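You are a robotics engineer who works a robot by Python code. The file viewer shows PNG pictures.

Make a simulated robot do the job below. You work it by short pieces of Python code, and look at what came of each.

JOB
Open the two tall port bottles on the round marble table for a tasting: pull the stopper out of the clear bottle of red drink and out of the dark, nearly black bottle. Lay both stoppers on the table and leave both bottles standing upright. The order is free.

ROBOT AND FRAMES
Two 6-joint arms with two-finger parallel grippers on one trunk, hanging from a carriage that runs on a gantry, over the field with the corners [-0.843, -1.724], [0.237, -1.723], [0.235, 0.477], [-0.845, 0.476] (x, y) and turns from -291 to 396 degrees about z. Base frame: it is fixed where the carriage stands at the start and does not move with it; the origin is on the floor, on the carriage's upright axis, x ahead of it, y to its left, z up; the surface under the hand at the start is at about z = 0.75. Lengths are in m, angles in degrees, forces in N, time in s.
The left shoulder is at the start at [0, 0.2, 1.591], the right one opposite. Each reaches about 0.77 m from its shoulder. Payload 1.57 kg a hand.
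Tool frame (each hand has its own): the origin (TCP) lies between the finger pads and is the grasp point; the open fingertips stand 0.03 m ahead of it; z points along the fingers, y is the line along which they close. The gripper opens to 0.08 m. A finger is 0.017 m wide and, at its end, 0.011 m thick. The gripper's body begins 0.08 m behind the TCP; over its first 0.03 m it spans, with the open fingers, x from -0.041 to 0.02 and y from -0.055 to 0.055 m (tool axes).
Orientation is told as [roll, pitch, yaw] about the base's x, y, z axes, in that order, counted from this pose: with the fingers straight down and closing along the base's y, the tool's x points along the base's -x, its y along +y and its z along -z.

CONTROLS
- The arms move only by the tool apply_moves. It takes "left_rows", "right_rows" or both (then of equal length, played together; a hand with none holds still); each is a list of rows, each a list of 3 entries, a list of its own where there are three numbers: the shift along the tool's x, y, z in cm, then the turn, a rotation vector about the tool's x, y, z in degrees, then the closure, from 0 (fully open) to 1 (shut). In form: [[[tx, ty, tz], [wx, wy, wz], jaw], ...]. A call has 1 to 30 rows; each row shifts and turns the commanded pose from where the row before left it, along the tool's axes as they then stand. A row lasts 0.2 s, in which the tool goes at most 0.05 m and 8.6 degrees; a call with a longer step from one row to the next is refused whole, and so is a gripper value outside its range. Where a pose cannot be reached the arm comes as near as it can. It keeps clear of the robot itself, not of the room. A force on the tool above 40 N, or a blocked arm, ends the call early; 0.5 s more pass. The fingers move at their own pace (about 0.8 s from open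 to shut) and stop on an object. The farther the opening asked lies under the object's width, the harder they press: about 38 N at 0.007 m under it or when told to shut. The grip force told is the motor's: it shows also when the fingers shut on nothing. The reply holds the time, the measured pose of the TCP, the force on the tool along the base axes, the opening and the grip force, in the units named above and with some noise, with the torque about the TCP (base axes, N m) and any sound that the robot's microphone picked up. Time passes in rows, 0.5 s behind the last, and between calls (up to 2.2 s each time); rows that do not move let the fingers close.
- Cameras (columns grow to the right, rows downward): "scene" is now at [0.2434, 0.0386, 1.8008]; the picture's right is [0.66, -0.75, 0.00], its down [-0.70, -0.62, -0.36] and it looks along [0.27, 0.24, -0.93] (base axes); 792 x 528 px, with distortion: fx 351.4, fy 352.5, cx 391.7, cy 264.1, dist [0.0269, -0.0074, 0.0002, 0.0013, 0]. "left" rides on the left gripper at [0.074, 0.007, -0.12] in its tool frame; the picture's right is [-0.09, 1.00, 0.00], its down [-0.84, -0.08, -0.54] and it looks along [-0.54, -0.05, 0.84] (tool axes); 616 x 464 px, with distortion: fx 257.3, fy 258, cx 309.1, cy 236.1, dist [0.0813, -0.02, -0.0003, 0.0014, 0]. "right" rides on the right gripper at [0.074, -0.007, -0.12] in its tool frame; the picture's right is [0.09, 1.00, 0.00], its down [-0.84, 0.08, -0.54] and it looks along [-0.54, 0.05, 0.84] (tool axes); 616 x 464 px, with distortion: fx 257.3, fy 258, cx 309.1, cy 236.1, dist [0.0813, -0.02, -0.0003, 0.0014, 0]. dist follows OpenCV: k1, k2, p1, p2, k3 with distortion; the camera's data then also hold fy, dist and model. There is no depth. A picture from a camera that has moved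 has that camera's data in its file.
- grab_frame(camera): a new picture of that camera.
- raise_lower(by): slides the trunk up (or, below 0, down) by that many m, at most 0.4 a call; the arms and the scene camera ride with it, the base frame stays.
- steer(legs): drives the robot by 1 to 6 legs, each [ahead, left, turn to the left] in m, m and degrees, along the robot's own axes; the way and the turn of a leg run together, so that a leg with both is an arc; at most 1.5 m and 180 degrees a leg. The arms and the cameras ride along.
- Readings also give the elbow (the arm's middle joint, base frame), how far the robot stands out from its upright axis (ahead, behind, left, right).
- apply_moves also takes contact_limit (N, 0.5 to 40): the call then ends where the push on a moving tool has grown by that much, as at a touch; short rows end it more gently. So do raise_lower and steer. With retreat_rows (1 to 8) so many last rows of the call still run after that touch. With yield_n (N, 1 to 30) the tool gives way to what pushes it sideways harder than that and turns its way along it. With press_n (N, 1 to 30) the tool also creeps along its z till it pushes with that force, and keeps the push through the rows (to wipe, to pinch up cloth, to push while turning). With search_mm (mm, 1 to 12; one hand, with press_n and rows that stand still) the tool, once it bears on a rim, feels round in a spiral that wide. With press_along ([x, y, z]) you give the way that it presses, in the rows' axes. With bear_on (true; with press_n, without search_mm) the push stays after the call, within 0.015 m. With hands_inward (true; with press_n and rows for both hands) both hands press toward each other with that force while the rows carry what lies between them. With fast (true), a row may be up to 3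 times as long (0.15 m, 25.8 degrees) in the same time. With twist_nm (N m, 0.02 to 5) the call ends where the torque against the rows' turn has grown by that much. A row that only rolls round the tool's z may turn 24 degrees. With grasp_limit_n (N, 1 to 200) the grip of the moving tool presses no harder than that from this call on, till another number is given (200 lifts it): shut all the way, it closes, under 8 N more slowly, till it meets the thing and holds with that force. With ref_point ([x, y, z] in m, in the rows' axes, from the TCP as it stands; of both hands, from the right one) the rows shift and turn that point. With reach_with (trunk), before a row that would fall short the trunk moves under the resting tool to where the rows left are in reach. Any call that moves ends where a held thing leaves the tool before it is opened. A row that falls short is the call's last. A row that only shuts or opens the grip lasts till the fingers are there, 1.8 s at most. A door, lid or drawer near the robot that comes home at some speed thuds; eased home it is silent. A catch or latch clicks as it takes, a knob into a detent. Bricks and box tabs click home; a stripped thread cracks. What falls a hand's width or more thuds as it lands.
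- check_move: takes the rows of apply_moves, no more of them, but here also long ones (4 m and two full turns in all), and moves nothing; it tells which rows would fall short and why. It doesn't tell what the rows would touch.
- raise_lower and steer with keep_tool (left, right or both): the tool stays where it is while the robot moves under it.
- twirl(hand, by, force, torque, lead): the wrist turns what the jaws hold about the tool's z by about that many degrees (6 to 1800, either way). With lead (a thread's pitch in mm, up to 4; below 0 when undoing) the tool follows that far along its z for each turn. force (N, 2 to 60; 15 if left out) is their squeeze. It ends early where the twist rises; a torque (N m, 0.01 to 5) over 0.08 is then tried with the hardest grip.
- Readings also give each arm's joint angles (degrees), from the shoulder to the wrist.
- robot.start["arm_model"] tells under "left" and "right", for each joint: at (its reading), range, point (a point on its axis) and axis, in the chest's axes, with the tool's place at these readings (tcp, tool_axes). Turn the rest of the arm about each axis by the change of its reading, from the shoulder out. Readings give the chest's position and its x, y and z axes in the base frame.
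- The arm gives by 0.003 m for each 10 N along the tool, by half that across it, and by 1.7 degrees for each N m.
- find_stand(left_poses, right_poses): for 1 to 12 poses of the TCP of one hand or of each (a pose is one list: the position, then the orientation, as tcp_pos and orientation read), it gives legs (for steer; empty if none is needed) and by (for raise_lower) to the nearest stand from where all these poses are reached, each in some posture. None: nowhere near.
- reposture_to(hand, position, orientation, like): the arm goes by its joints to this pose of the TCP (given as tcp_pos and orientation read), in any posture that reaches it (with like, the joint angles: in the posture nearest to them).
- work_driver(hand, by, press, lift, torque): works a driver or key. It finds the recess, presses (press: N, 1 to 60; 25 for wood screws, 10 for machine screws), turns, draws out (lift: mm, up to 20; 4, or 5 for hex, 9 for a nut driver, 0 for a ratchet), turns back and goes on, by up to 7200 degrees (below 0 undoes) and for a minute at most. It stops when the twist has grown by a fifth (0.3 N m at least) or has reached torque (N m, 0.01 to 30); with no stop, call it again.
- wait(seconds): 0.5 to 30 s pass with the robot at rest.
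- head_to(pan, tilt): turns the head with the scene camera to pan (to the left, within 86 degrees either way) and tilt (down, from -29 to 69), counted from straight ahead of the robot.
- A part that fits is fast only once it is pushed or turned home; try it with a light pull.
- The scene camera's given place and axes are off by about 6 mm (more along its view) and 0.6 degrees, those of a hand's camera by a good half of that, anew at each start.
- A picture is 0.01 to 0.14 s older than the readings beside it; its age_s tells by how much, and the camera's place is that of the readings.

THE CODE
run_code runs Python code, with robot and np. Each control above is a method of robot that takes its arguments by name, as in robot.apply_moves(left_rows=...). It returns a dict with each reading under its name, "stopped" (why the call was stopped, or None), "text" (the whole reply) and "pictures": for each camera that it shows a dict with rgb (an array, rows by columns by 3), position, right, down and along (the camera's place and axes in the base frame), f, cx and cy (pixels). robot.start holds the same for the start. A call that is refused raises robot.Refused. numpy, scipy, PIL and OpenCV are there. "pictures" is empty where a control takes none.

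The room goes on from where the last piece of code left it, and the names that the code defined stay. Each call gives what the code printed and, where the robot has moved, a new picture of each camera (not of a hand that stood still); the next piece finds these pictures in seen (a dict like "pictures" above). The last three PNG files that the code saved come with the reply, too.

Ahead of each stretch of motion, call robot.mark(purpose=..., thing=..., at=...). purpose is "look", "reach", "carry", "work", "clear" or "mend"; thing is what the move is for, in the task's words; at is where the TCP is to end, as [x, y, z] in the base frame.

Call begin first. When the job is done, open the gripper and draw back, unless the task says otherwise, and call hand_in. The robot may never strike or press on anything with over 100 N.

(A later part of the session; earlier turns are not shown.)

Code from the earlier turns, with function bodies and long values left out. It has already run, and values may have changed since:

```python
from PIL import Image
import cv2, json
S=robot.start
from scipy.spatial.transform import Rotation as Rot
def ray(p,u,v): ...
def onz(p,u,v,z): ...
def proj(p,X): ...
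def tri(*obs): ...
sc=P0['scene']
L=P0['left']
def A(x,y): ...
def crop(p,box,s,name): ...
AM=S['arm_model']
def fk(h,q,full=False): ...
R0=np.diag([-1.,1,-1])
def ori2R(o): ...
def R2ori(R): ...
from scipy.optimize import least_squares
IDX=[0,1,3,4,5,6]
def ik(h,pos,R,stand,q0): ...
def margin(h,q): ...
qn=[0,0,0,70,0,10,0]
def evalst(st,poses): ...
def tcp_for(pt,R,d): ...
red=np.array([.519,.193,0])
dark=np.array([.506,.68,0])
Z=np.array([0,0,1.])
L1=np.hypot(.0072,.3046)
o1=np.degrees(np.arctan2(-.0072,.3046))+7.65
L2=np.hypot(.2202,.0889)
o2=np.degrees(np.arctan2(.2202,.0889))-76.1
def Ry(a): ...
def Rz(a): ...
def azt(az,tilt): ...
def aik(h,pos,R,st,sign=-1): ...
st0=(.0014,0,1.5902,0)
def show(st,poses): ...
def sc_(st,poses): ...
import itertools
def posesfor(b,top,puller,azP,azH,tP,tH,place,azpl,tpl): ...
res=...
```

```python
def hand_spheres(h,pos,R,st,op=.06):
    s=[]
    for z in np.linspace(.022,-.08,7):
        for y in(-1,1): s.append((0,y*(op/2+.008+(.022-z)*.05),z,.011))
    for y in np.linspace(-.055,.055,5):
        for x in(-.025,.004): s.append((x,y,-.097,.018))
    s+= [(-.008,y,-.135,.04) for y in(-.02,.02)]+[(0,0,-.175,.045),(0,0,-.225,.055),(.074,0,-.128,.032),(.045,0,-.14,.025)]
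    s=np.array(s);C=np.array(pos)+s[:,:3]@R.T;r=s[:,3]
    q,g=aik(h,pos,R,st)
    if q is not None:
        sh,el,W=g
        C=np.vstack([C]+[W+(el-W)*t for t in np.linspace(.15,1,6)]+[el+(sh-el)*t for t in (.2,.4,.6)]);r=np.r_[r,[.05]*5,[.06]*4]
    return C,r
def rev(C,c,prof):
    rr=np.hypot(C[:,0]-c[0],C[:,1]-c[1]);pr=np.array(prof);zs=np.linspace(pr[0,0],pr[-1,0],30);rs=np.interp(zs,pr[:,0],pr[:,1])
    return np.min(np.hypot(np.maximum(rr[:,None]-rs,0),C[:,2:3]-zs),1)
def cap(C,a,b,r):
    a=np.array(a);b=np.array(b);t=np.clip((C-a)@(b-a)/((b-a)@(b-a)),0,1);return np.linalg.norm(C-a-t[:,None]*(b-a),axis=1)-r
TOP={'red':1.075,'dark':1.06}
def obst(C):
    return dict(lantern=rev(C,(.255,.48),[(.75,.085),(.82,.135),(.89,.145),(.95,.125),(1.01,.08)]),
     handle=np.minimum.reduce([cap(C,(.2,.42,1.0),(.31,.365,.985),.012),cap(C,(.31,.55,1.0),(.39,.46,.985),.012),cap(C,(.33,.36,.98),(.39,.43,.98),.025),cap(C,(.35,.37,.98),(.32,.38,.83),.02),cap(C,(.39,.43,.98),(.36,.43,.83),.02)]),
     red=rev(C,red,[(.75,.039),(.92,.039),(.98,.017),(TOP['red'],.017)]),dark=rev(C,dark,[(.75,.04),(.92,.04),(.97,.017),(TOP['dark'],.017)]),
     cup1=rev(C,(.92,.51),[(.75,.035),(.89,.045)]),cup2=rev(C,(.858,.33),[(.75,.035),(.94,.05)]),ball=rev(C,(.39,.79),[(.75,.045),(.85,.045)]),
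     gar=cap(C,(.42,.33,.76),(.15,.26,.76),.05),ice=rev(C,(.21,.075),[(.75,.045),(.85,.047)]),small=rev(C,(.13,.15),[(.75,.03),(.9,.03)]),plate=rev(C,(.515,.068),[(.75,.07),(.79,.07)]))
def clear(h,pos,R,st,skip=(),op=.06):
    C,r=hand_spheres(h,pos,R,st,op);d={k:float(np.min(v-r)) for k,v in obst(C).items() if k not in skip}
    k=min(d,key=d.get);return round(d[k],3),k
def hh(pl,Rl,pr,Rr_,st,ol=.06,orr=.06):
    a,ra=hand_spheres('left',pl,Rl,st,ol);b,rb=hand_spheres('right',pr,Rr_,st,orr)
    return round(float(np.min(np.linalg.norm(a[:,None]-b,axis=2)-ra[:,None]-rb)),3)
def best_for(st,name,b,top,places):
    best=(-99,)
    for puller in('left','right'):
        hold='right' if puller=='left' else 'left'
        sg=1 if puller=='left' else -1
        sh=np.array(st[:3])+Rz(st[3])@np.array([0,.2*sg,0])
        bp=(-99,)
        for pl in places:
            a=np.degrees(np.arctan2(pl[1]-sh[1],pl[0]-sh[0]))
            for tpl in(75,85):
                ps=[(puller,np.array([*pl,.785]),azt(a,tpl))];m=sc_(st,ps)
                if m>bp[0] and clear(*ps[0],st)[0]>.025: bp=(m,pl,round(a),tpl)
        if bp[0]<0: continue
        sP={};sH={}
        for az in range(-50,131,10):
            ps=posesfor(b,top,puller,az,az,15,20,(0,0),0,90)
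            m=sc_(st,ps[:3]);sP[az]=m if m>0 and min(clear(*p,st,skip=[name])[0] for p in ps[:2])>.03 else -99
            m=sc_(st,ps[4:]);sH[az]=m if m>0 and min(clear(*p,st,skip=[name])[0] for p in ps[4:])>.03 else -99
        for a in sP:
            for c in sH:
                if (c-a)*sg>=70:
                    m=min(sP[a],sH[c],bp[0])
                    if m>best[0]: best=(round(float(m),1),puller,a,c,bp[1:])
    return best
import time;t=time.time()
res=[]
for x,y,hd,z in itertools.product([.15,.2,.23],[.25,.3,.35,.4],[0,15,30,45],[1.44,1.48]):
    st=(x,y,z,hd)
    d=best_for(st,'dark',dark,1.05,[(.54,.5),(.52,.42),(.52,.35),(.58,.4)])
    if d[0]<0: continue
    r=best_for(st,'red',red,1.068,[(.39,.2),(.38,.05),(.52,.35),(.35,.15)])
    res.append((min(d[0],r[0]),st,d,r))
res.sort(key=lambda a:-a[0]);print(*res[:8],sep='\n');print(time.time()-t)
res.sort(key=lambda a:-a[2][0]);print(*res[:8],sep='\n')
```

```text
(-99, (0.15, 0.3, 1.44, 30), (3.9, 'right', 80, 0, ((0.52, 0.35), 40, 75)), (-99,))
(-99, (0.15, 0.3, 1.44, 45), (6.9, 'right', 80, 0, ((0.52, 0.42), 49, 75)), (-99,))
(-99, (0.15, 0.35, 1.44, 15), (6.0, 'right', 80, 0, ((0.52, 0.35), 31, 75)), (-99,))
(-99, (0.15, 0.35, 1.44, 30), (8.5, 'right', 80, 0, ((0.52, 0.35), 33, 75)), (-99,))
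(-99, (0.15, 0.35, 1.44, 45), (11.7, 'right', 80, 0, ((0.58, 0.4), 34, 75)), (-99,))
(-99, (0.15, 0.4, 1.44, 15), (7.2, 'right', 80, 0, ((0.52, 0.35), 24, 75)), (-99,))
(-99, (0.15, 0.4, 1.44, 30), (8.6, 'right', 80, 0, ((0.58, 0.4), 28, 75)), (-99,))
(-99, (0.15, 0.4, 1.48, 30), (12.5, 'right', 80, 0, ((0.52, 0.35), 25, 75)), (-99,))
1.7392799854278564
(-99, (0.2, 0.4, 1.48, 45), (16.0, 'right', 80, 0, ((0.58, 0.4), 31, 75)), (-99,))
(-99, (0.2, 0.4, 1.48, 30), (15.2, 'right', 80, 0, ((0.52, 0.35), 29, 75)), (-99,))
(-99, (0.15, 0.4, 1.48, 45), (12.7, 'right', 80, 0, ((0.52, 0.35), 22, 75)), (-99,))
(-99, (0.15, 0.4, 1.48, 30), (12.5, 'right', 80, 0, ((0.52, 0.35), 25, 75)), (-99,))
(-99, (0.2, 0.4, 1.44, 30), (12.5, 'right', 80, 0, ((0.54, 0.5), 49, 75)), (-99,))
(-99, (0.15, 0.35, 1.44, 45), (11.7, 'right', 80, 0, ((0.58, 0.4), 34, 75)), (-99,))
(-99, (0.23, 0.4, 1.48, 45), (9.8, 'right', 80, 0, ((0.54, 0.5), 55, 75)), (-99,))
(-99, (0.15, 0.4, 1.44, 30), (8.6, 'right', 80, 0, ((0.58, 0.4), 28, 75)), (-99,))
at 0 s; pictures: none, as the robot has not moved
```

```python
from scipy.spatial.transform import Slerp
cur=dict(S)
def pose(h,r=None):
    r=r or cur; return np.array(r[h+'_tcp_pos']),ori2R(r[h+'_orientation'])
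def stand(r=None):
    r=r or cur; c=r['chest position'];a=r['chest axes'][0]; return (c[0],c[1],c[2],float(np.degrees(np.arctan2(a[1],a[0]))))
def torows(p0,R_0,path,jaws):
    rows=[];p,R=np.array(p0),R_0
    for (pn,Rn),j in zip(path,jaws):
        rows.append([(R.T@(pn-p)*100).round(3).tolist(),np.degrees(Rot.from_matrix(R.T@Rn).as_rotvec()).round(3).tolist(),float(round(j,3))]);p,R=pn,Rn
    return rows
def ease(n,k=.6):
    t=np.arange(1,n+1)/n; return (1-k)*t+k*(.5-.5*np.cos(np.pi*t))
def line(p0,Ra,p1,Rb,n,k=.6):
    sl=Slerp([0,1],Rot.from_matrix([Ra,Rb]));return [(p0+(p1-p0)*s,sl(min(s,1)).as_matrix()) for s in ease(n,k)]
def carry(p,R,sa,sb):
    D=Rz(sb[3]-sa[3]);return np.array(sb[:3])+D@(np.array(p)-np.array(sa[:3])),D@R
def mx(rows): return round(max(np.linalg.norm(r[0]) for r in rows),2),round(max(np.linalg.norm(r[1]) for r in rows),2)
def report(pl,pr,st,skip=(),ol=.065,orr=.065,step=1):
    for i in range(0,len(pl),step):
        a,b=pl[i],pr[i];qa=aik('left',*a,st)[0];qb=aik('right',*b,st)[0]
        f=lambda q:None if q is None else np.round(q[IDX]).astype(int).tolist()
        print(i,a[0].round(3),f(qa),clear('left',*a,st,skip,ol),'|',b[0].round(3),f(qb),clear('right',*b,st,skip,orr),'hh',hh(*a,*b,st,ol,orr))
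st1=(.17,.04,1.485,15)
RL=azt(-12,15);RR=azt(62,15)
show(st1,posesfor(red,1.068,'left',-12,62,15,15,(.39,.2),-12,82))
preL=tcp_for(red+1.068*Z,RL,.095);preR=tcp_for(red+.995*Z,RR,.085)
st0=stand()
aL=carry(preL,RL,st1,st0);aR=carry(preR,RR,st1,st0)
n=16
pl=line(*pose('left'),*aL,n);pr=line(*pose('right'),*aR,n)
report(pl,pr,st0)
jw=np.linspace(0,.2,n)
rl=torows(*pose('left'),pl,jw);rr=torows(*pose('right'),pr,jw);print(mx(rl),mx(rr))
print(robot.check_move(left_rows=rl,right_rows=rr)['text'])
print('grasp hh',hh(tcp_for(red+1.068*Z,RL,.018),RL,tcp_for(red+.995*Z,RR,.005),RR,st1,.064,.03))
```

```text
(0.17, 0.04, 1.485, 15)
    l [0.502 0.197 1.073] [-12, -18, 0, 102, 56, -18, -58]
    l [0.443 0.209 1.089] [-4, -29, 0, 113, 66, -24, -70]
    l [0.502 0.197 1.123] [-12, -19, 0, 115, 35, -26, -36]
    l [0.39  0.2   0.785] [-21, 13, 0, 33, 1, -37, -7]
    r [0.517 0.189 0.994] [-23, 2, 0, 62, 110, -25, -119]
    r [0.483 0.125 1.014] [-13, -12, 0, 82, 93, -32, -103]
0 [0.32  0.197 1.006] [0, -9, 86, 1, -47, -1] (0.087, 'handle') | [0.335 0.017 1.004] [-33, 30, 38, 0, -66, 32] (0.143, 'ice') hh 0.044
1 [0.319 0.193 1.015] [0, -11, 89, 2, -46, -3] (0.092, 'handle') | [0.334 0.016 1.009] [-33, 25, 49, -1, -69, 31] (0.148, 'ice') hh 0.044
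2 [0.318 0.188 1.025] [0, -13, 92, 4, -45, -4] (0.1, 'handle') | [0.334 0.015 1.016] [-34, 20, 59, -1, -69, 29] (0.154, 'ice') hh 0.044
3 [0.316 0.181 1.037] [0, -15, 95, 6, -43, -7] (0.109, 'handle') | [0.333 0.014 1.023] [-34, 15, 67, -2, -68, 26] (0.162, 'ice') hh 0.045
4 [0.315 0.174 1.051] [-1, -17, 99, 9, -41, -10] (0.121, 'handle') | [0.332 0.013 1.032] [-34, 10, 75, -2, -65, 24] (0.17, 'ice') hh 0.047
5 [0.313 0.166 1.066] [-1, -20, 102, 12, -39, -14] (0.135, 'handle') | [0.331 0.011 1.041] [-33, 5, 81, -1, -61, 20] (0.18, 'ice') hh 0.05
6 [0.311 0.158 1.082] [-1, -22, 104, 16, -36, -18] (0.151, 'handle') | [0.33  0.009 1.051] [-33, 1, 86, 0, -55, 16] (0.19, 'ice') hh 0.045
7 [0.309 0.15  1.099] [-1, -24, 107, 21, -34, -24] (0.157, 'red') | [0.329 0.008 1.061] [-31, -3, 90, 2, -48, 10] (0.2, 'ice') hh 0.042
8 [0.307 0.141 1.115] [-1, -26, 109, 27, -32, -30] (0.159, 'red') | [0.328 0.006 1.071] [-30, -7, 92, 7, -41, 2] (0.211, 'ice') hh 0.039
9 [0.305 0.133 1.132] [-1, -27, 111, 34, -30, -37] (0.164, 'red') | [0.326 0.004 1.081] [-27, -10, 93, 14, -34, -10] (0.219, 'red') hh 0.039
10 [0.303 0.125 1.147] [-1, -29, 112, 41, -28, -45] (0.17, 'red') | [0.325 0.003 1.091] [-25, -12, 92, 27, -28, -26] (0.222, 'red') hh 0.04
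11 [0.301 0.118 1.161] [-1, -30, 113, 49, -27, -53] (0.178, 'red') | [0.325 0.001 1.099] [-22, -13, 91, 45, -25, -46] (0.225, 'red') hh 0.042
12 [0.299 0.112 1.173] [-1, -30, 114, 55, -27, -60] (0.185, 'red') | [ 0.324 -0.     1.107] [-19, -13, 89, 63, -25, -67] (0.229, 'red') hh 0.045
13 [0.298 0.106 1.183] [-1, -31, 115, 61, -27, -65] (0.193, 'red') | [ 0.323 -0.001  1.113] [-16, -13, 87, 77, -27, -84] (0.232, 'red') hh 0.048
14 [0.297 0.102 1.192] [-1, -31, 115, 65, -27, -70] (0.199, 'red') | [ 0.323 -0.002  1.118] [-14, -13, 86, 86, -31, -95] (0.233, 'red') hh 0.051
15 [0.296 0.099 1.198] [-1, -31, 115, 69, -27, -73] (0.204, 'red') | [ 0.322 -0.003  1.122] [-12, -13, 84, 91, -33, -101] (0.233, 'red') hh 0.053
(np.float64(1.87), np.float64(4.45)) (np.float64(1.04), np.float64(7.23))
left hand would fall short: row 16 (row 16: the arm would meet the other arm; short by 0.003 m and 1.0 degrees; another posture of the arm reaches the last pose; with reach_with the robot looks for a place from which the rows are in reach)
right hand would fall short: row 2, 3, 4, 5, 6, 7, 8, 9, 10, 11, 12, 13, 14, 15 (row 2: joint 3 at its end (1 is at the shoulder); short by 0.006 m and 3.0 degrees; another posture of the arm reaches the last pose; with reach_with the robot looks for a place from which the rows are in reach)
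grasp hh 0.023
at 0 s; pictures: scene
```

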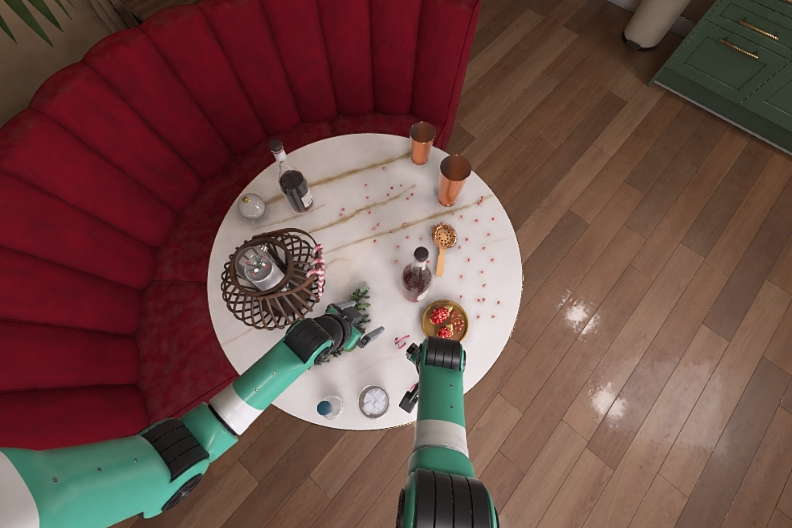

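```python
def fkw(h,q,st):
    p,R=fk(h,q);Rc=Rz(st[3]);U,_,Vt=np.linalg.svd(R);return np.array(st[:3])+Rc@p,Rc@U@Vt
def jline(h,pa,Ra,qa,pb,Rb,qb,st,n,k=.6):
    a=fkw(h,qa,st);b=fkw(h,qb,st);ea=pa-a[0];eb=pb-b[0]
    wa=Rot.from_matrix(Ra@a[1].T).as_rotvec();wb=Rot.from_matrix(Rb@b[1].T).as_rotvec();out=[]
    for s in ease(n,k):
        p,R=fkw(h,np.array(qa)*(1-s)+np.array(qb)*s,st);out.append((p+ea*(1-s)+eb*s,Rot.from_rotvec(wa*(1-s)+wb*s).as_matrix()@R))
    return out
qb=aik('right',*aR,st0)[0]
pr=jline('right',*pose('right'),cur['right_joint angles'],*aR,qb,st0,n)
report(pl,pr,st0,step=2)
rr=torows(*pose('right'),pr,jw);print(mx(rr))
print(robot.check_move(left_rows=rl,right_rows=rr)['text'])
gL=carry(tcp_for(red+1.068*Z,RL,.018),RL,st1,st0);gR=carry(tcp_for(red+.995*Z,RR,.005),RR,st1,st0)
rl2=torows(*aL,line(*aL,*gL,4),[.2]*4);rr2=torows(*aR,line(*aR,*gR,4),[.2]*4)
print(robot.check_move(left_rows=rl+rl2,right_rows=rr+rr2))
```

```text
0 [0.32  0.197 1.006] [0, -9, 86, 1, -47, -1] (0.087, 'handle') | [0.333 0.022 0.995] [-32, 36, 24, 3, -59, 29] (0.135, 'ice') hh 0.043
2 [0.318 0.188 1.025] [0, -13, 92, 4, -45, -4] (0.1, 'handle') | [0.327 0.033 0.984] [-30, 33, 26, 11, -54, 16] (0.125, 'ice') hh 0.047
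4 [0.315 0.174 1.051] [-1, -17, 99, 9, -41, -10] (0.121, 'handle') | [0.323 0.046 0.979] [-28, 27, 33, 23, -50, -1] (0.12, 'ice') hh 0.038
6 [0.311 0.158 1.082] [-1, -22, 104, 16, -36, -18] (0.151, 'handle') | [0.323 0.056 0.988] [-24, 19, 44, 38, -46, -23] (0.126, 'ice') hh 0.037
8 [0.307 0.141 1.115] [-1, -26, 109, 27, -32, -30] (0.159, 'red') | [0.325 0.054 1.013] [-21, 10, 55, 53, -43, -45] (0.154, 'ice') hh 0.04
10 [0.303 0.125 1.147] [-1, -29, 112, 41, -28, -45] (0.17, 'red') | [0.326 0.041 1.048] [-18, 1, 66, 67, -39, -67] (0.194, 'ice') hh 0.052
12 [0.299 0.112 1.173] [-1, -30, 114, 55, -27, -60] (0.185, 'red') | [0.326 0.022 1.084] [-15, -6, 75, 80, -36, -84] (0.207, 'red') hh 0.055
14 [0.297 0.102 1.192] [-1, -31, 115, 65, -27, -70] (0.199, 'red') | [0.323 0.004 1.113] [-13, -11, 82, 88, -34, -97] (0.225, 'red') hh 0.054
(np.float64(2.08), np.float64(8.62))
right hand would fall short: row 5, 6, 7, 8, 9, 10, 11, 12, 13, 14, 15, 16 (row 5: joint 3 at its end (1 is at the shoulder); short by 0.003 m and 4.0 degrees; another posture of the arm reaches the last pose; with reach_with the robot looks for a place from which the rows are in reach)
{'stopped': None, 'text': 'right hand would fall short: row 5, 6, 7, 8, 9, 10, 11, 12, 13, 14, 15, 16, 17, 18, 19, 20 (row 5: joint 3 at its end (1 is at the shoulder); short by 0.003 m and 4.0 degrees; another posture of the arm reaches the last pose; with reach_with the robot looks for a place from which the rows are in reach)', 'right hand would fall short': 'row 5, 6, 7, 8, 9, 10, 11, 12, 13, 14, 15, 16, 17, 18, 19, 20 (row 5: joint 3 at its end (1 is at the shoulder); short by 0.003 m and 4.0 degrees; another posture of the arm reaches the last pose; with reach_with the robot looks for a place from which the rows are in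 reach)', 'pictures': {}}
at 0 s; pictures: scene
```

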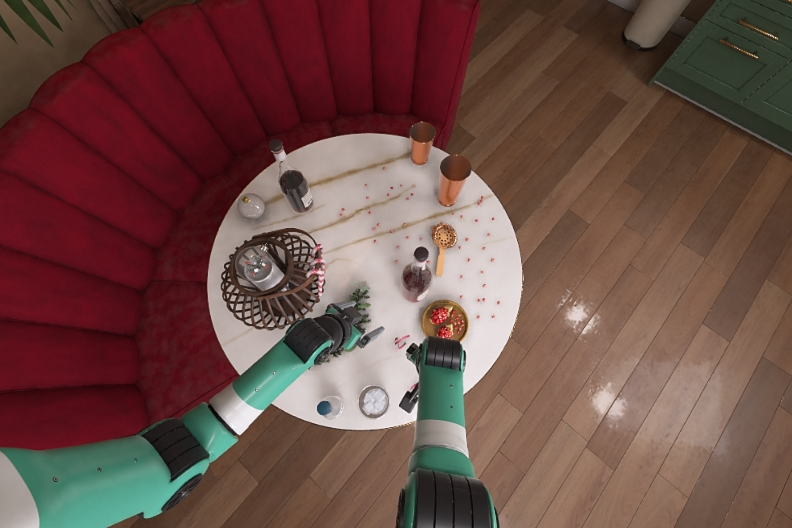

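```python
RL=azt(-14,15);RR=azt(64,15)
preL=tcp_for(red+1.068*Z,RL,.095);preR=tcp_for(red+.995*Z,RR,.09)
aL=carry(preL,RL,st1,st0);aR=carry(preR,RR,st1,st0)
qb=aik('right',*aR,st0)[0];print(qb)
pr=jline('right',*pose('right'),cur['right_joint angles'],*aR,qb,st0,n)
hs=[hh(*pose('left'),*b,st0,.08,.08) for b in pr];print(hs)
def brief(r):
    global cur
    cur=r
    print('stopped:',r['stopped'])
    for h in('left','right'):
        print(h,r[h+'_tcp_pos'],r[h+'_orientation'],'F',r[h+'_force'],'T',r[h+'_ft_torque'],'op',r[h+'_opening'],'gf',r[h+'_gripper_force'],'q',r[h+'_joint angles'])
    print('stand',np.round(stand(r),4),{k:v for k,v in r.items() if k not in S and k!='pictures'})
if min(hs)>.015:
    robot.mark(purpose='reach',thing='neck of the clear bottle of red drink',at=(red+.995*Z).tolist())
    r=robot.reposture_to(hand='right',position=aR[0].tolist(),orientation=R2ori(aR[1]).tolist(),like=qb.tolist());brief(r)
    pl=line(*pose('left'),*aL,10);rl=torows(*pose('left'),pl,np.linspace(0,.2,10));print(mx(rl))
    print(robot.check_move(left_rows=rl)['text'])
    gL=carry(tcp_for(red+1.068*Z,RL,.018),RL,st1,st0);gR=carry(tcp_for(red+.995*Z,RR,.005),RR,st1,st0)
    rl2=torows(*aL,line(*aL,*gL,4),[.2]*4);rr2=torows(*aR,line(*aR,*gR,4),[.2]*4)
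    print(robot.check_move(left_rows=rl+rl2,right_rows=[[[0,0,0],[0,0,0],0]]*10+rr2)['text'])
```

```text
[  -8.8034  -12.6044    0.       84.2774   88.7416  -38.5774 -100.7264]
[0.044, 0.045, 0.047, 0.048, 0.044, 0.04, 0.038, 0.037, 0.038, 0.042, 0.049, 0.053, 0.057, 0.064, 0.072, 0.079]
stopped: None
left [0.3209, 0.2002, 1.0002] [0.0, -28.6, 0.0] F [-0.4, 0.2, 0.0] T [0.0, 0.02, 0.02] op 0.0798 gf 0.1 q [0.0, -7.6, 0.0, 83.7, 0.0, -47.4, 0.0]
right [0.321, -0.008, 1.1247] [0.9, -74.8, 48.1] F [-0.4, 0.9, -0.1] T [-0.01, 0.01, 0.01] op 0.0803 gf 0.0 q [-8.5, -12.2, 0.0, 83.8, 88.5, -39.0, -100.5]
stand [ 0.0014 -0.      1.5904  0.    ] {}
(np.float64(2.94), np.float64(7.2))
every row is in reach
every row is in reach
at 3 s; pictures: scene, right
```

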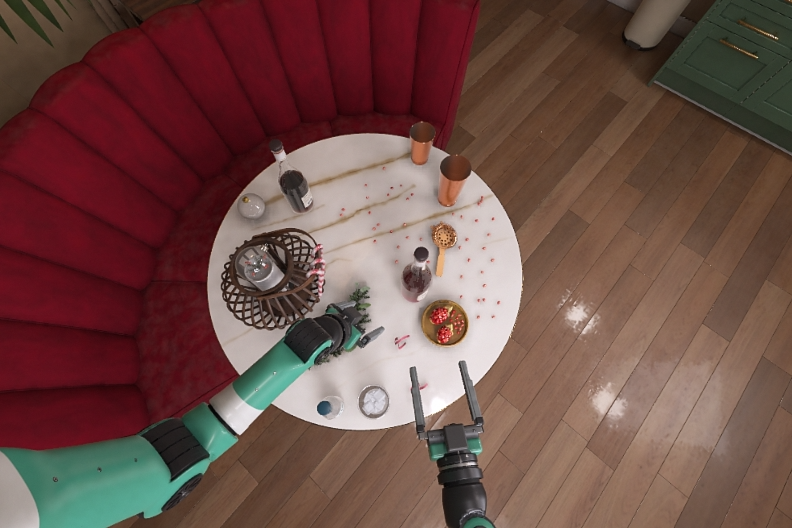

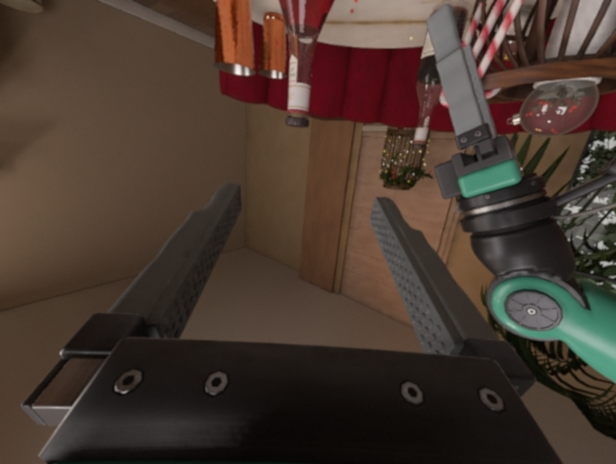

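```python
R1=seen['right'];sc1=seen['scene']
crop(R1,(270,40,330,135),11,'a.png');crop(R1,(400,0,540,210),6,'b.png')
def onaxis(p,u,v,c):
    o,d=ray(p,u,v);t=((np.array(c[:2])-o[:2])@d[:2])/(d[:2]@d[:2]);X=o+t*d
    n=np.array([-d[1],d[0]]);n/=np.linalg.norm(n)
    return round(float(X[2]),4),round(float((X[:2]-np.array(c[:2]))@n),4)
print(tri((R1,297,126),(sc,390+440/14-.5,235+260/14-.5)))
for v in (126,118,110,83,60,40): print(v,onaxis(R1,298,v,red))
```

```text
(array([0.5287, 0.2016, 1.0468]), [0.0002, 0.0002])
126 (1.0478, 0.0003)
118 (1.0372, -0.0004)
110 (1.0269, -0.0012)
83 (0.9938, -0.0035)
60 (0.9674, -0.0053)
40 (0.9456, -0.0068)
at 3 s; pictures: a.png, b.png
```

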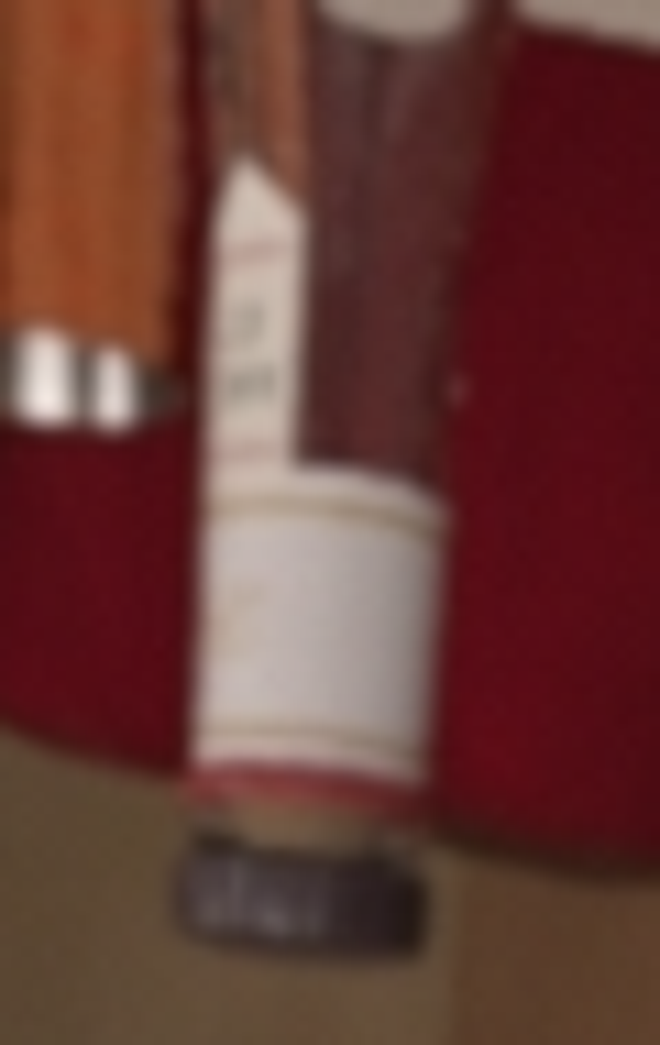

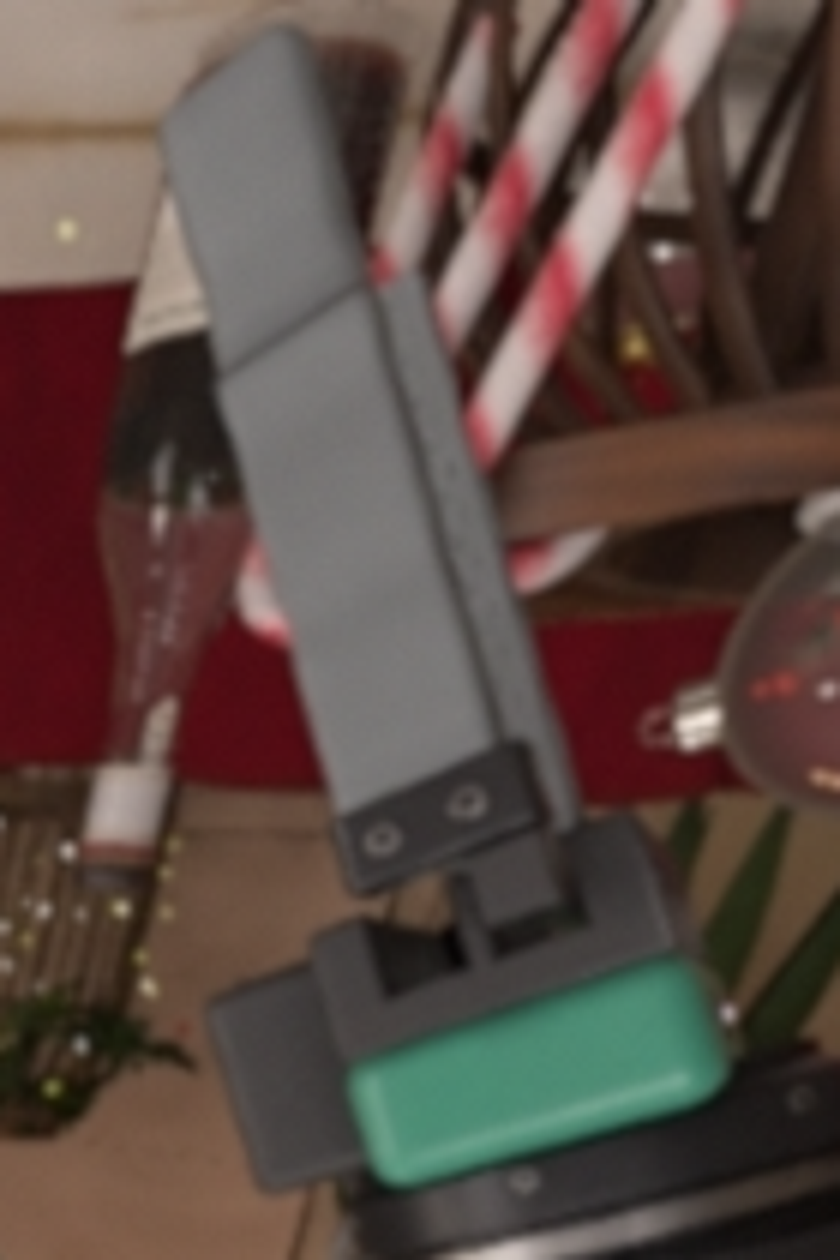

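```python
red=np.array([.524,.197,0]);TOP['red']=1.048
st1=(.172,.043,1.47,15)
preL=tcp_for(red+1.043*Z,RL,.095)
aL=carry(preL,RL,st1,stand())
pl=line(*pose('left'),*aL,10);rl=torows(*pose('left'),pl,np.linspace(0,.25,10));print(mx(rl))
show(st1,posesfor(red,1.043,'left',-14,64,15,15,(.39,.2),-14,85))
# clearance along the drive and the descent
s0=stand()
for t in np.linspace(0,1,5):
    s=(s0[0]+(st1[0]-s0[0])*t,st1[1]*t,s0[2],15*t)
    print(t,clear('left',*carry(*aL,s0,s),s),clear('right',*carry(*pose('right'),s0,s),s,op=.08))
print(clear('left',*carry(*aL,s0,st1),st1),clear('right',*carry(*pose('right'),s0,st1),st1,op=.08),carry(*pose('right'),s0,st1)[0])
c=robot.check_move(left_rows=rl)['text'];print(c)
if c.startswith('every'):
    robot.mark(purpose='reach',thing='stopper of the clear bottle of red drink',at=(red+1.043*Z).tolist())
    brief(robot.apply_moves(left_rows=rl))
    # leg: way and turn run together as an arc
    th=np.radians(15);V=np.array([[np.sin(th),np.cos(th)-1],[1-np.cos(th),np.sin(th)]])/th
    d=np.array(st1[:2])-np.array(s0[:2]);leg=np.linalg.solve(V,d);print(d,leg)
    leg=(leg+d)/2
    brief(robot.steer(legs=[[float(leg[0]),float(leg[1]),15]]))
```

```text
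(np.float64(2.82), np.float64(7.2))
(0.172, 0.043, 1.47, 15)
    l [0.507 0.201 1.048] [-9, -16, 0, 99, 67, -21, -71]
    l [0.449 0.216 1.064] [0, -27, 0, 110, 72, -30, -78]
    l [0.507 0.201 1.098] [-9, -18, 0, 112, 45, -28, -47]
    l [0.39  0.2   0.785] [-22, 10, 0, 43, 1, -48, -7]
    r [0.522 0.193 0.969] [-21, 5, 0, 55, 113, -30, -124]
    r [0.49  0.128 0.989] [-11, -9, 0, 77, 94, -37, -107]
0.0 (0.216, 'red') (0.245, 'ice')
0.25 (0.183, 'red') (0.2, 'red')
0.5 (0.158, 'red') (0.153, 'red')
0.75 (0.143, 'red') (0.113, 'red')
1.0 (0.137, 'red') (0.085, 'red')
(0.054, 'red') (0.054, 'red') [0.4828 0.118  1.0043]
every row is in reach
stopped: None
left [0.3007, 0.1013, 1.1884] [0.0, -74.8, -29.0] F [0.0, 0.3, 0.3] T [0.02, 0.02, 0.01] op 0.0598 gf 0.0 q [3.6, -29.1, 0.0, 111.8, 73.1, -32.9, -79.6]
right [0.3208, -0.0078, 1.1243] [1.1, -74.9, 48.0] F [-0.4, 1.0, 0.4] T [0.0, 0.03, -0.03] op 0.0803 gf 0.1 q [-8.5, -12.2, 0.0, 83.7, 88.7, -39.0, -100.6]
stand [ 0.0014 -0.      1.5904  0.    ] {"left joints allow a turn about the tool's z of": [90.0, -250.0]}
[0.1706 0.043 ] [0.1753 0.0204]
stopped: None
left [0.4295, 0.2253, 1.188] [-0.2, -74.8, -14.2] F [0.2, 0.4, -0.4] T [0.0, -0.01, 0.01] op 0.0598 gf 0.0 q [3.7, -29.1, 0.0, 111.8, 73.2, -33.0, -79.8]
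right [0.4793, 0.1262, 1.1237] [1.1, -74.9, 62.6] F [-0.4, -0.5, 0.7] T [-0.03, 0.01, 0.0] op 0.0803 gf 0.0 q [-8.6, -12.2, 0.0, 83.8, 88.6, -38.9, -100.4]
stand [ 0.1654  0.0525  1.5912 14.6616] {}
at 7 s; pictures: scene, right, left
```

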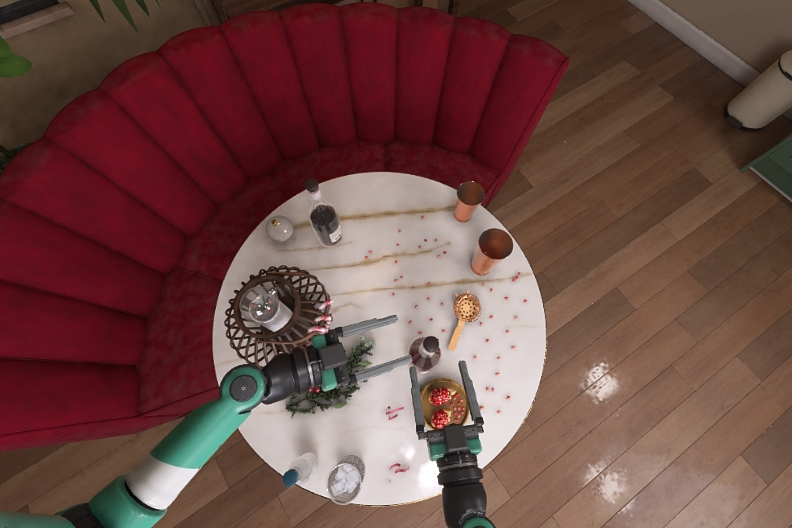

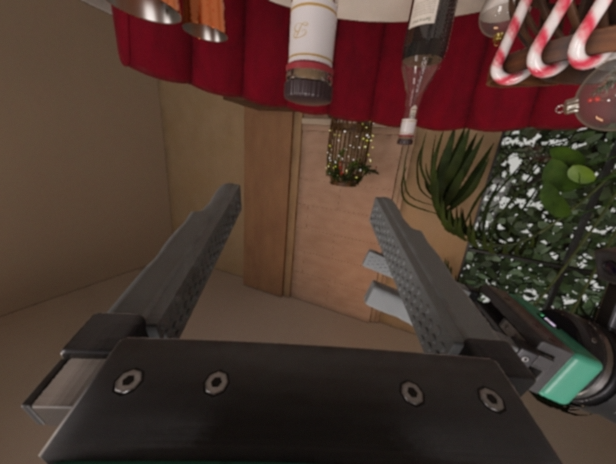

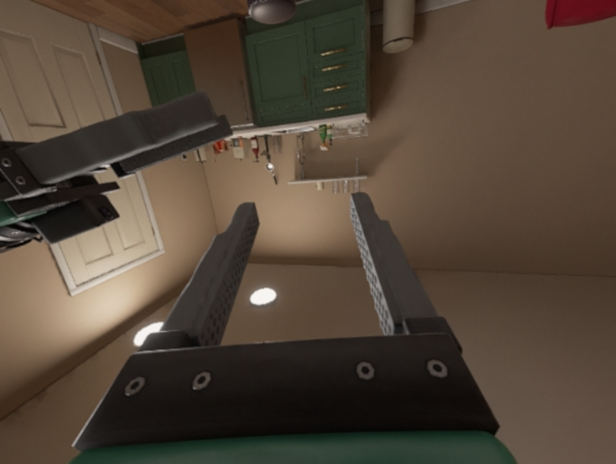

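```python
R2=seen['right'];sc2=seen['scene'];L2p=seen['left']
s=stand();s2=(s[0],s[1],s[2]-.12,s[3])
a=clear('left',*carry(*pose('left'),s,s2),s2);b=clear('right',*carry(*pose('right'),s,s2),s2,op=.08);print(a,b)
if min(a[0],b[0])>.03:
    brief(robot.raise_lower(by=-.12))
```

```text
(0.058, 'red') (0.045, 'red')
stopped: None
left [0.4303, 0.2273, 1.0692] [-0.2, -74.8, -14.2] F [0.9, -0.2, 0.4] T [-0.01, -0.02, -0.02] op 0.0598 gf 0.0 q [3.5, -29.1, 0.0, 112.1, 72.9, -33.0, -79.3]
right [0.4777, 0.125, 1.0039] [0.9, -74.9, 62.8] F [0.5, -0.3, 0.4] T [-0.01, 0.0, -0.03] op 0.0803 gf 0.1 q [-8.6, -12.3, 0.0, 84.1, 88.3, -38.9, -100.2]
stand [ 0.165   0.0523  1.4712 14.6782] {}
at 9 s; pictures: scene, right, left
```

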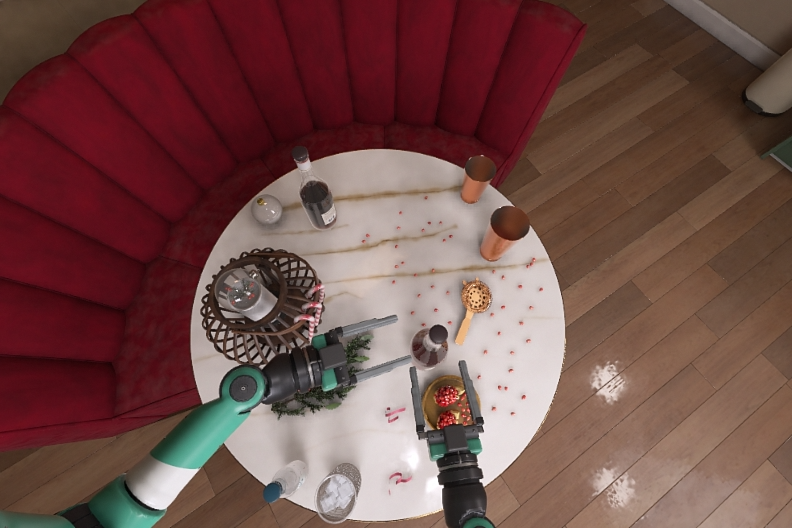

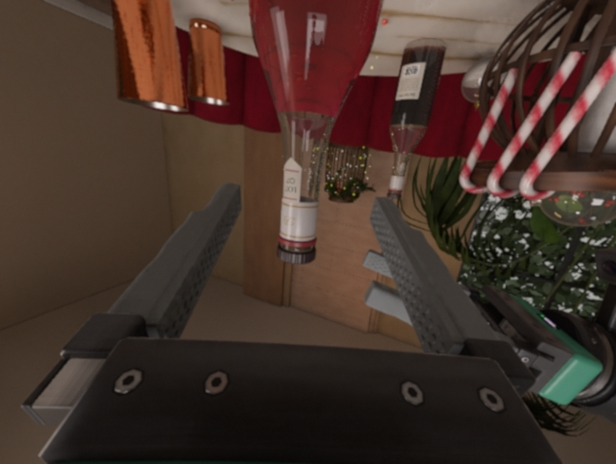

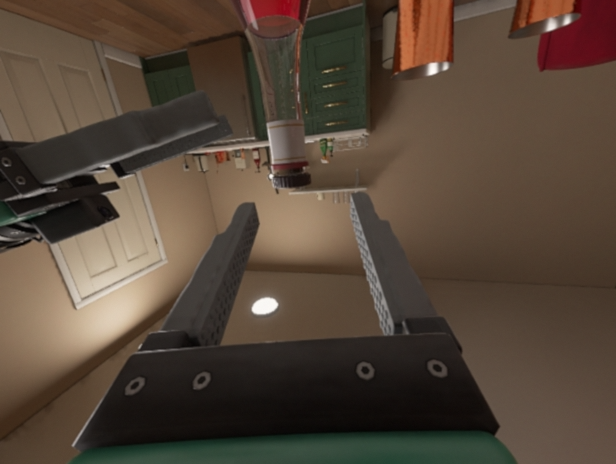

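```python
R3=seen['right'];sc3=seen['scene'];L3=seen['left']
def tippts(h,r=None):
    r=r or cur;p,R=pose(h,r);o=r[h+'_opening']/2
    return [p+R@np.array([x,y*o,.03]) for y in(-1,1) for x in(-.0085,.0085)]
def ov(p,box,s,name,pts=(),lines=()):
    im=np.array(Image.fromarray(p['rgb']).crop(box).resize(((box[2]-box[0])*s,(box[3]-box[1])*s),Image.BICUBIC))
    T=lambda X:((proj(p,X)+.5-np.array(box[:2]))*s)
    for X in pts:
        u=T(X)[0];cv2.circle(im,(int(u[0]),int(u[1])),3,(0,255,255),-1)
    for l in lines: cv2.polylines(im,[T(l).astype(np.int32)],False,(0,255,0),1,cv2.LINE_AA)
    Image.fromarray(im).save(name)
def circ(c,z,r): a=np.linspace(0,2*np.pi,60);return np.stack([c[0]+r*np.cos(a),c[1]+r*np.sin(a),z+0*a],1)
X,e=tri((L3,291,180),(R3,296.5,254.5),(R2,308,90),(R1,297.3,121.5));print(X,e)
print(tri((L3,291,180),(R3,296.5,254.5)),tri((sc3,438,333),(sc2,431,343),(sc,421,253.5)))
ls=[circ(X,X[2]+.0055,.0148),circ(X,X[2]-.0055,.0148),circ(X,.975,.016)]
ov(L3,(220,60,390,230),7,'a.png',tippts('left'),ls)
ov(R3,(210,100,410,280),6,'b.png',tippts('right'),ls)
ov(R2,(270,40,350,120),10,'c.png',[],ls)
```

```text
[0.5136 0.1868 1.046 ] [0.0041, 0.0028, 0.0029, 0.0034]
(array([0.5133, 0.1891, 1.0495]), [0.0, 0.0]) (array([0.5225, 0.1997, 1.0582]), [0.001, 0.0011, 0.002])
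at 9 s; pictures: a.png, b.png, c.png
```

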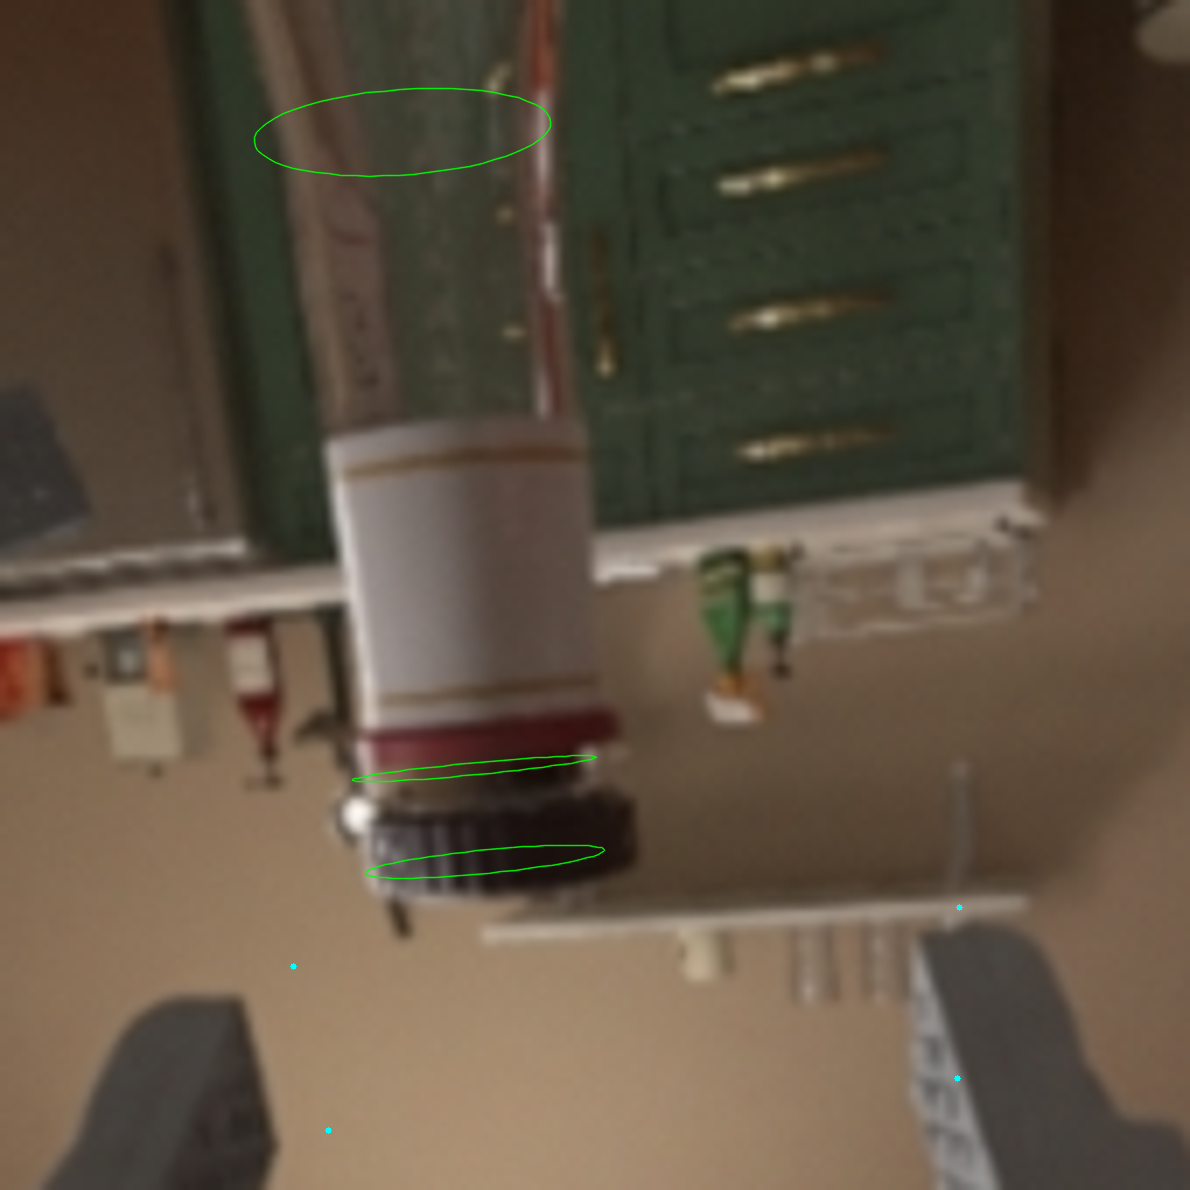

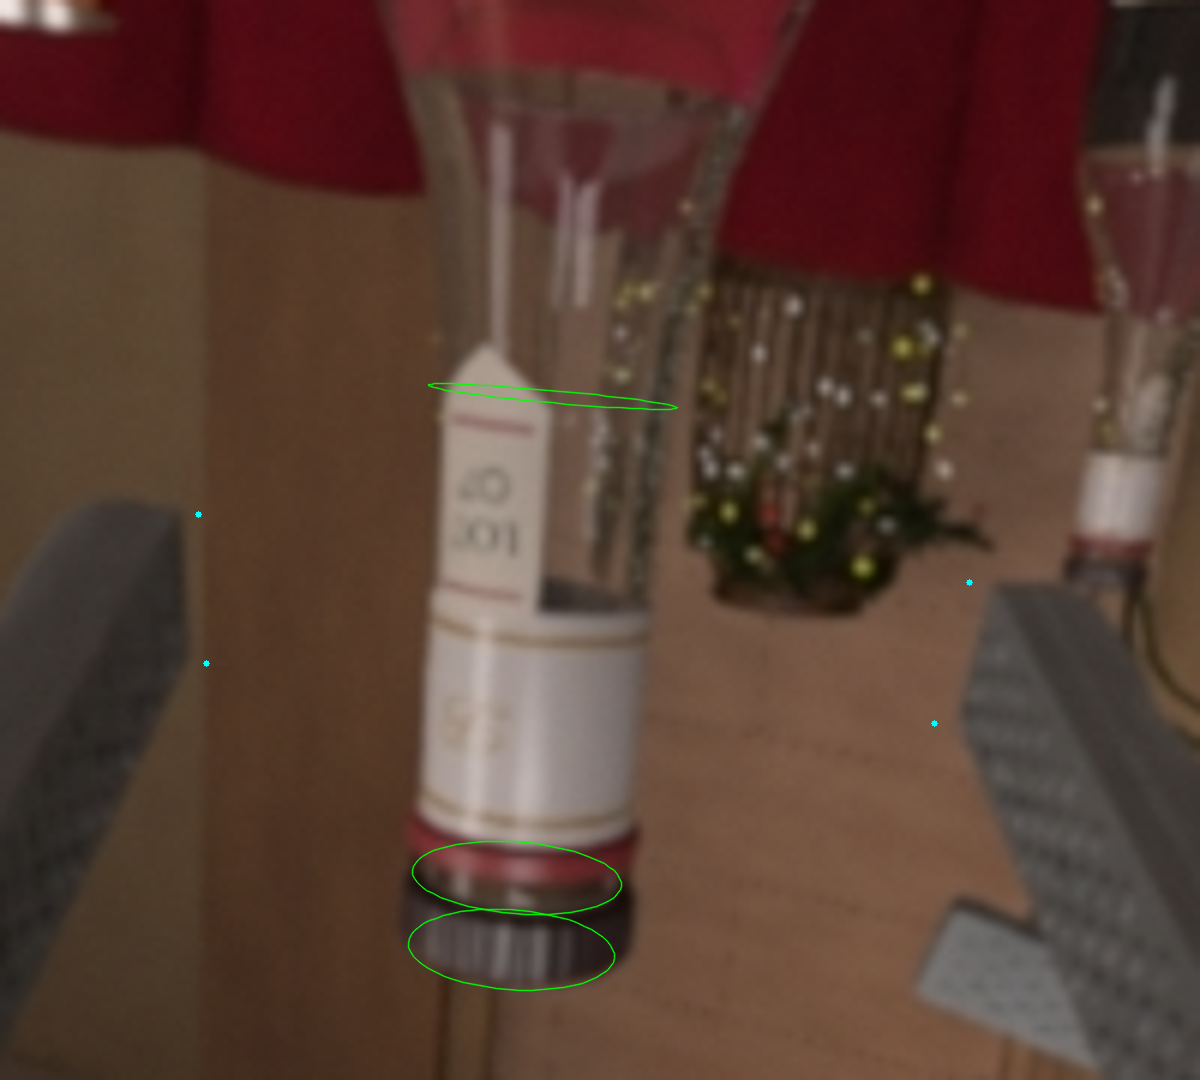

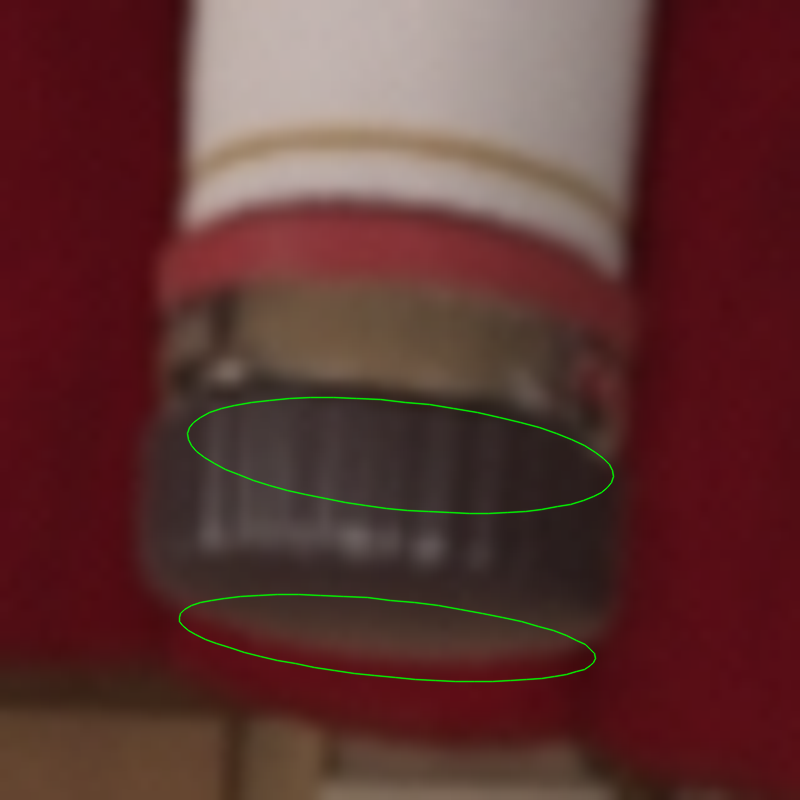

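```python
def cropg(p,box,s):
    im=np.array(Image.fromarray(p['rgb']).crop(box).resize(((box[2]-box[0])*s,(box[3]-box[1])*s),Image.BICUBIC))
    return im
def grid(p,box,s,stp=10,gain=1.):
    im=np.clip(cropg(p,box,s).astype(float)*gain,0,255).astype(np.uint8).copy()
    for u in range(-(-box[0]//stp)*stp,box[2],stp):
        x=int((u+.5-box[0])*s);cv2.line(im,(x,0),(x,10),(255,255,0),1);cv2.putText(im,str(u),(x-12,22),0,.4,(255,255,0),1)
        for v in range(-(-box[1]//stp)*stp,box[3],stp): cv2.circle(im,(x,int((v+.5-box[1])*s)),1,(0,255,255),-1)
    for v in range(-(-box[1]//stp)*stp,box[3],stp):
        y=int((v+.5-box[1])*s);cv2.putText(im,str(v),(0,y+4),0,.4,(255,255,0),1)
    return im
Image.fromarray(np.vstack([grid(L3,(110,350,510,420),4,gain=1.8),grid(R3,(110,350,510,420),4,gain=1.8)])).save('a.png')
Image.fromarray(grid(sc3,(370,300,490,390),11)).save('b.png')
Image.fromarray(np.hstack([grid(R1,(400,110,440,160),9),grid(R2,(385,110,425,160),9),grid(sc3,(280,135,320,185),9),grid(sc2,(292,165,332,215),9)])).save('c.png')
```

```text
at 9 s; pictures: a.png, b.png, c.png
```

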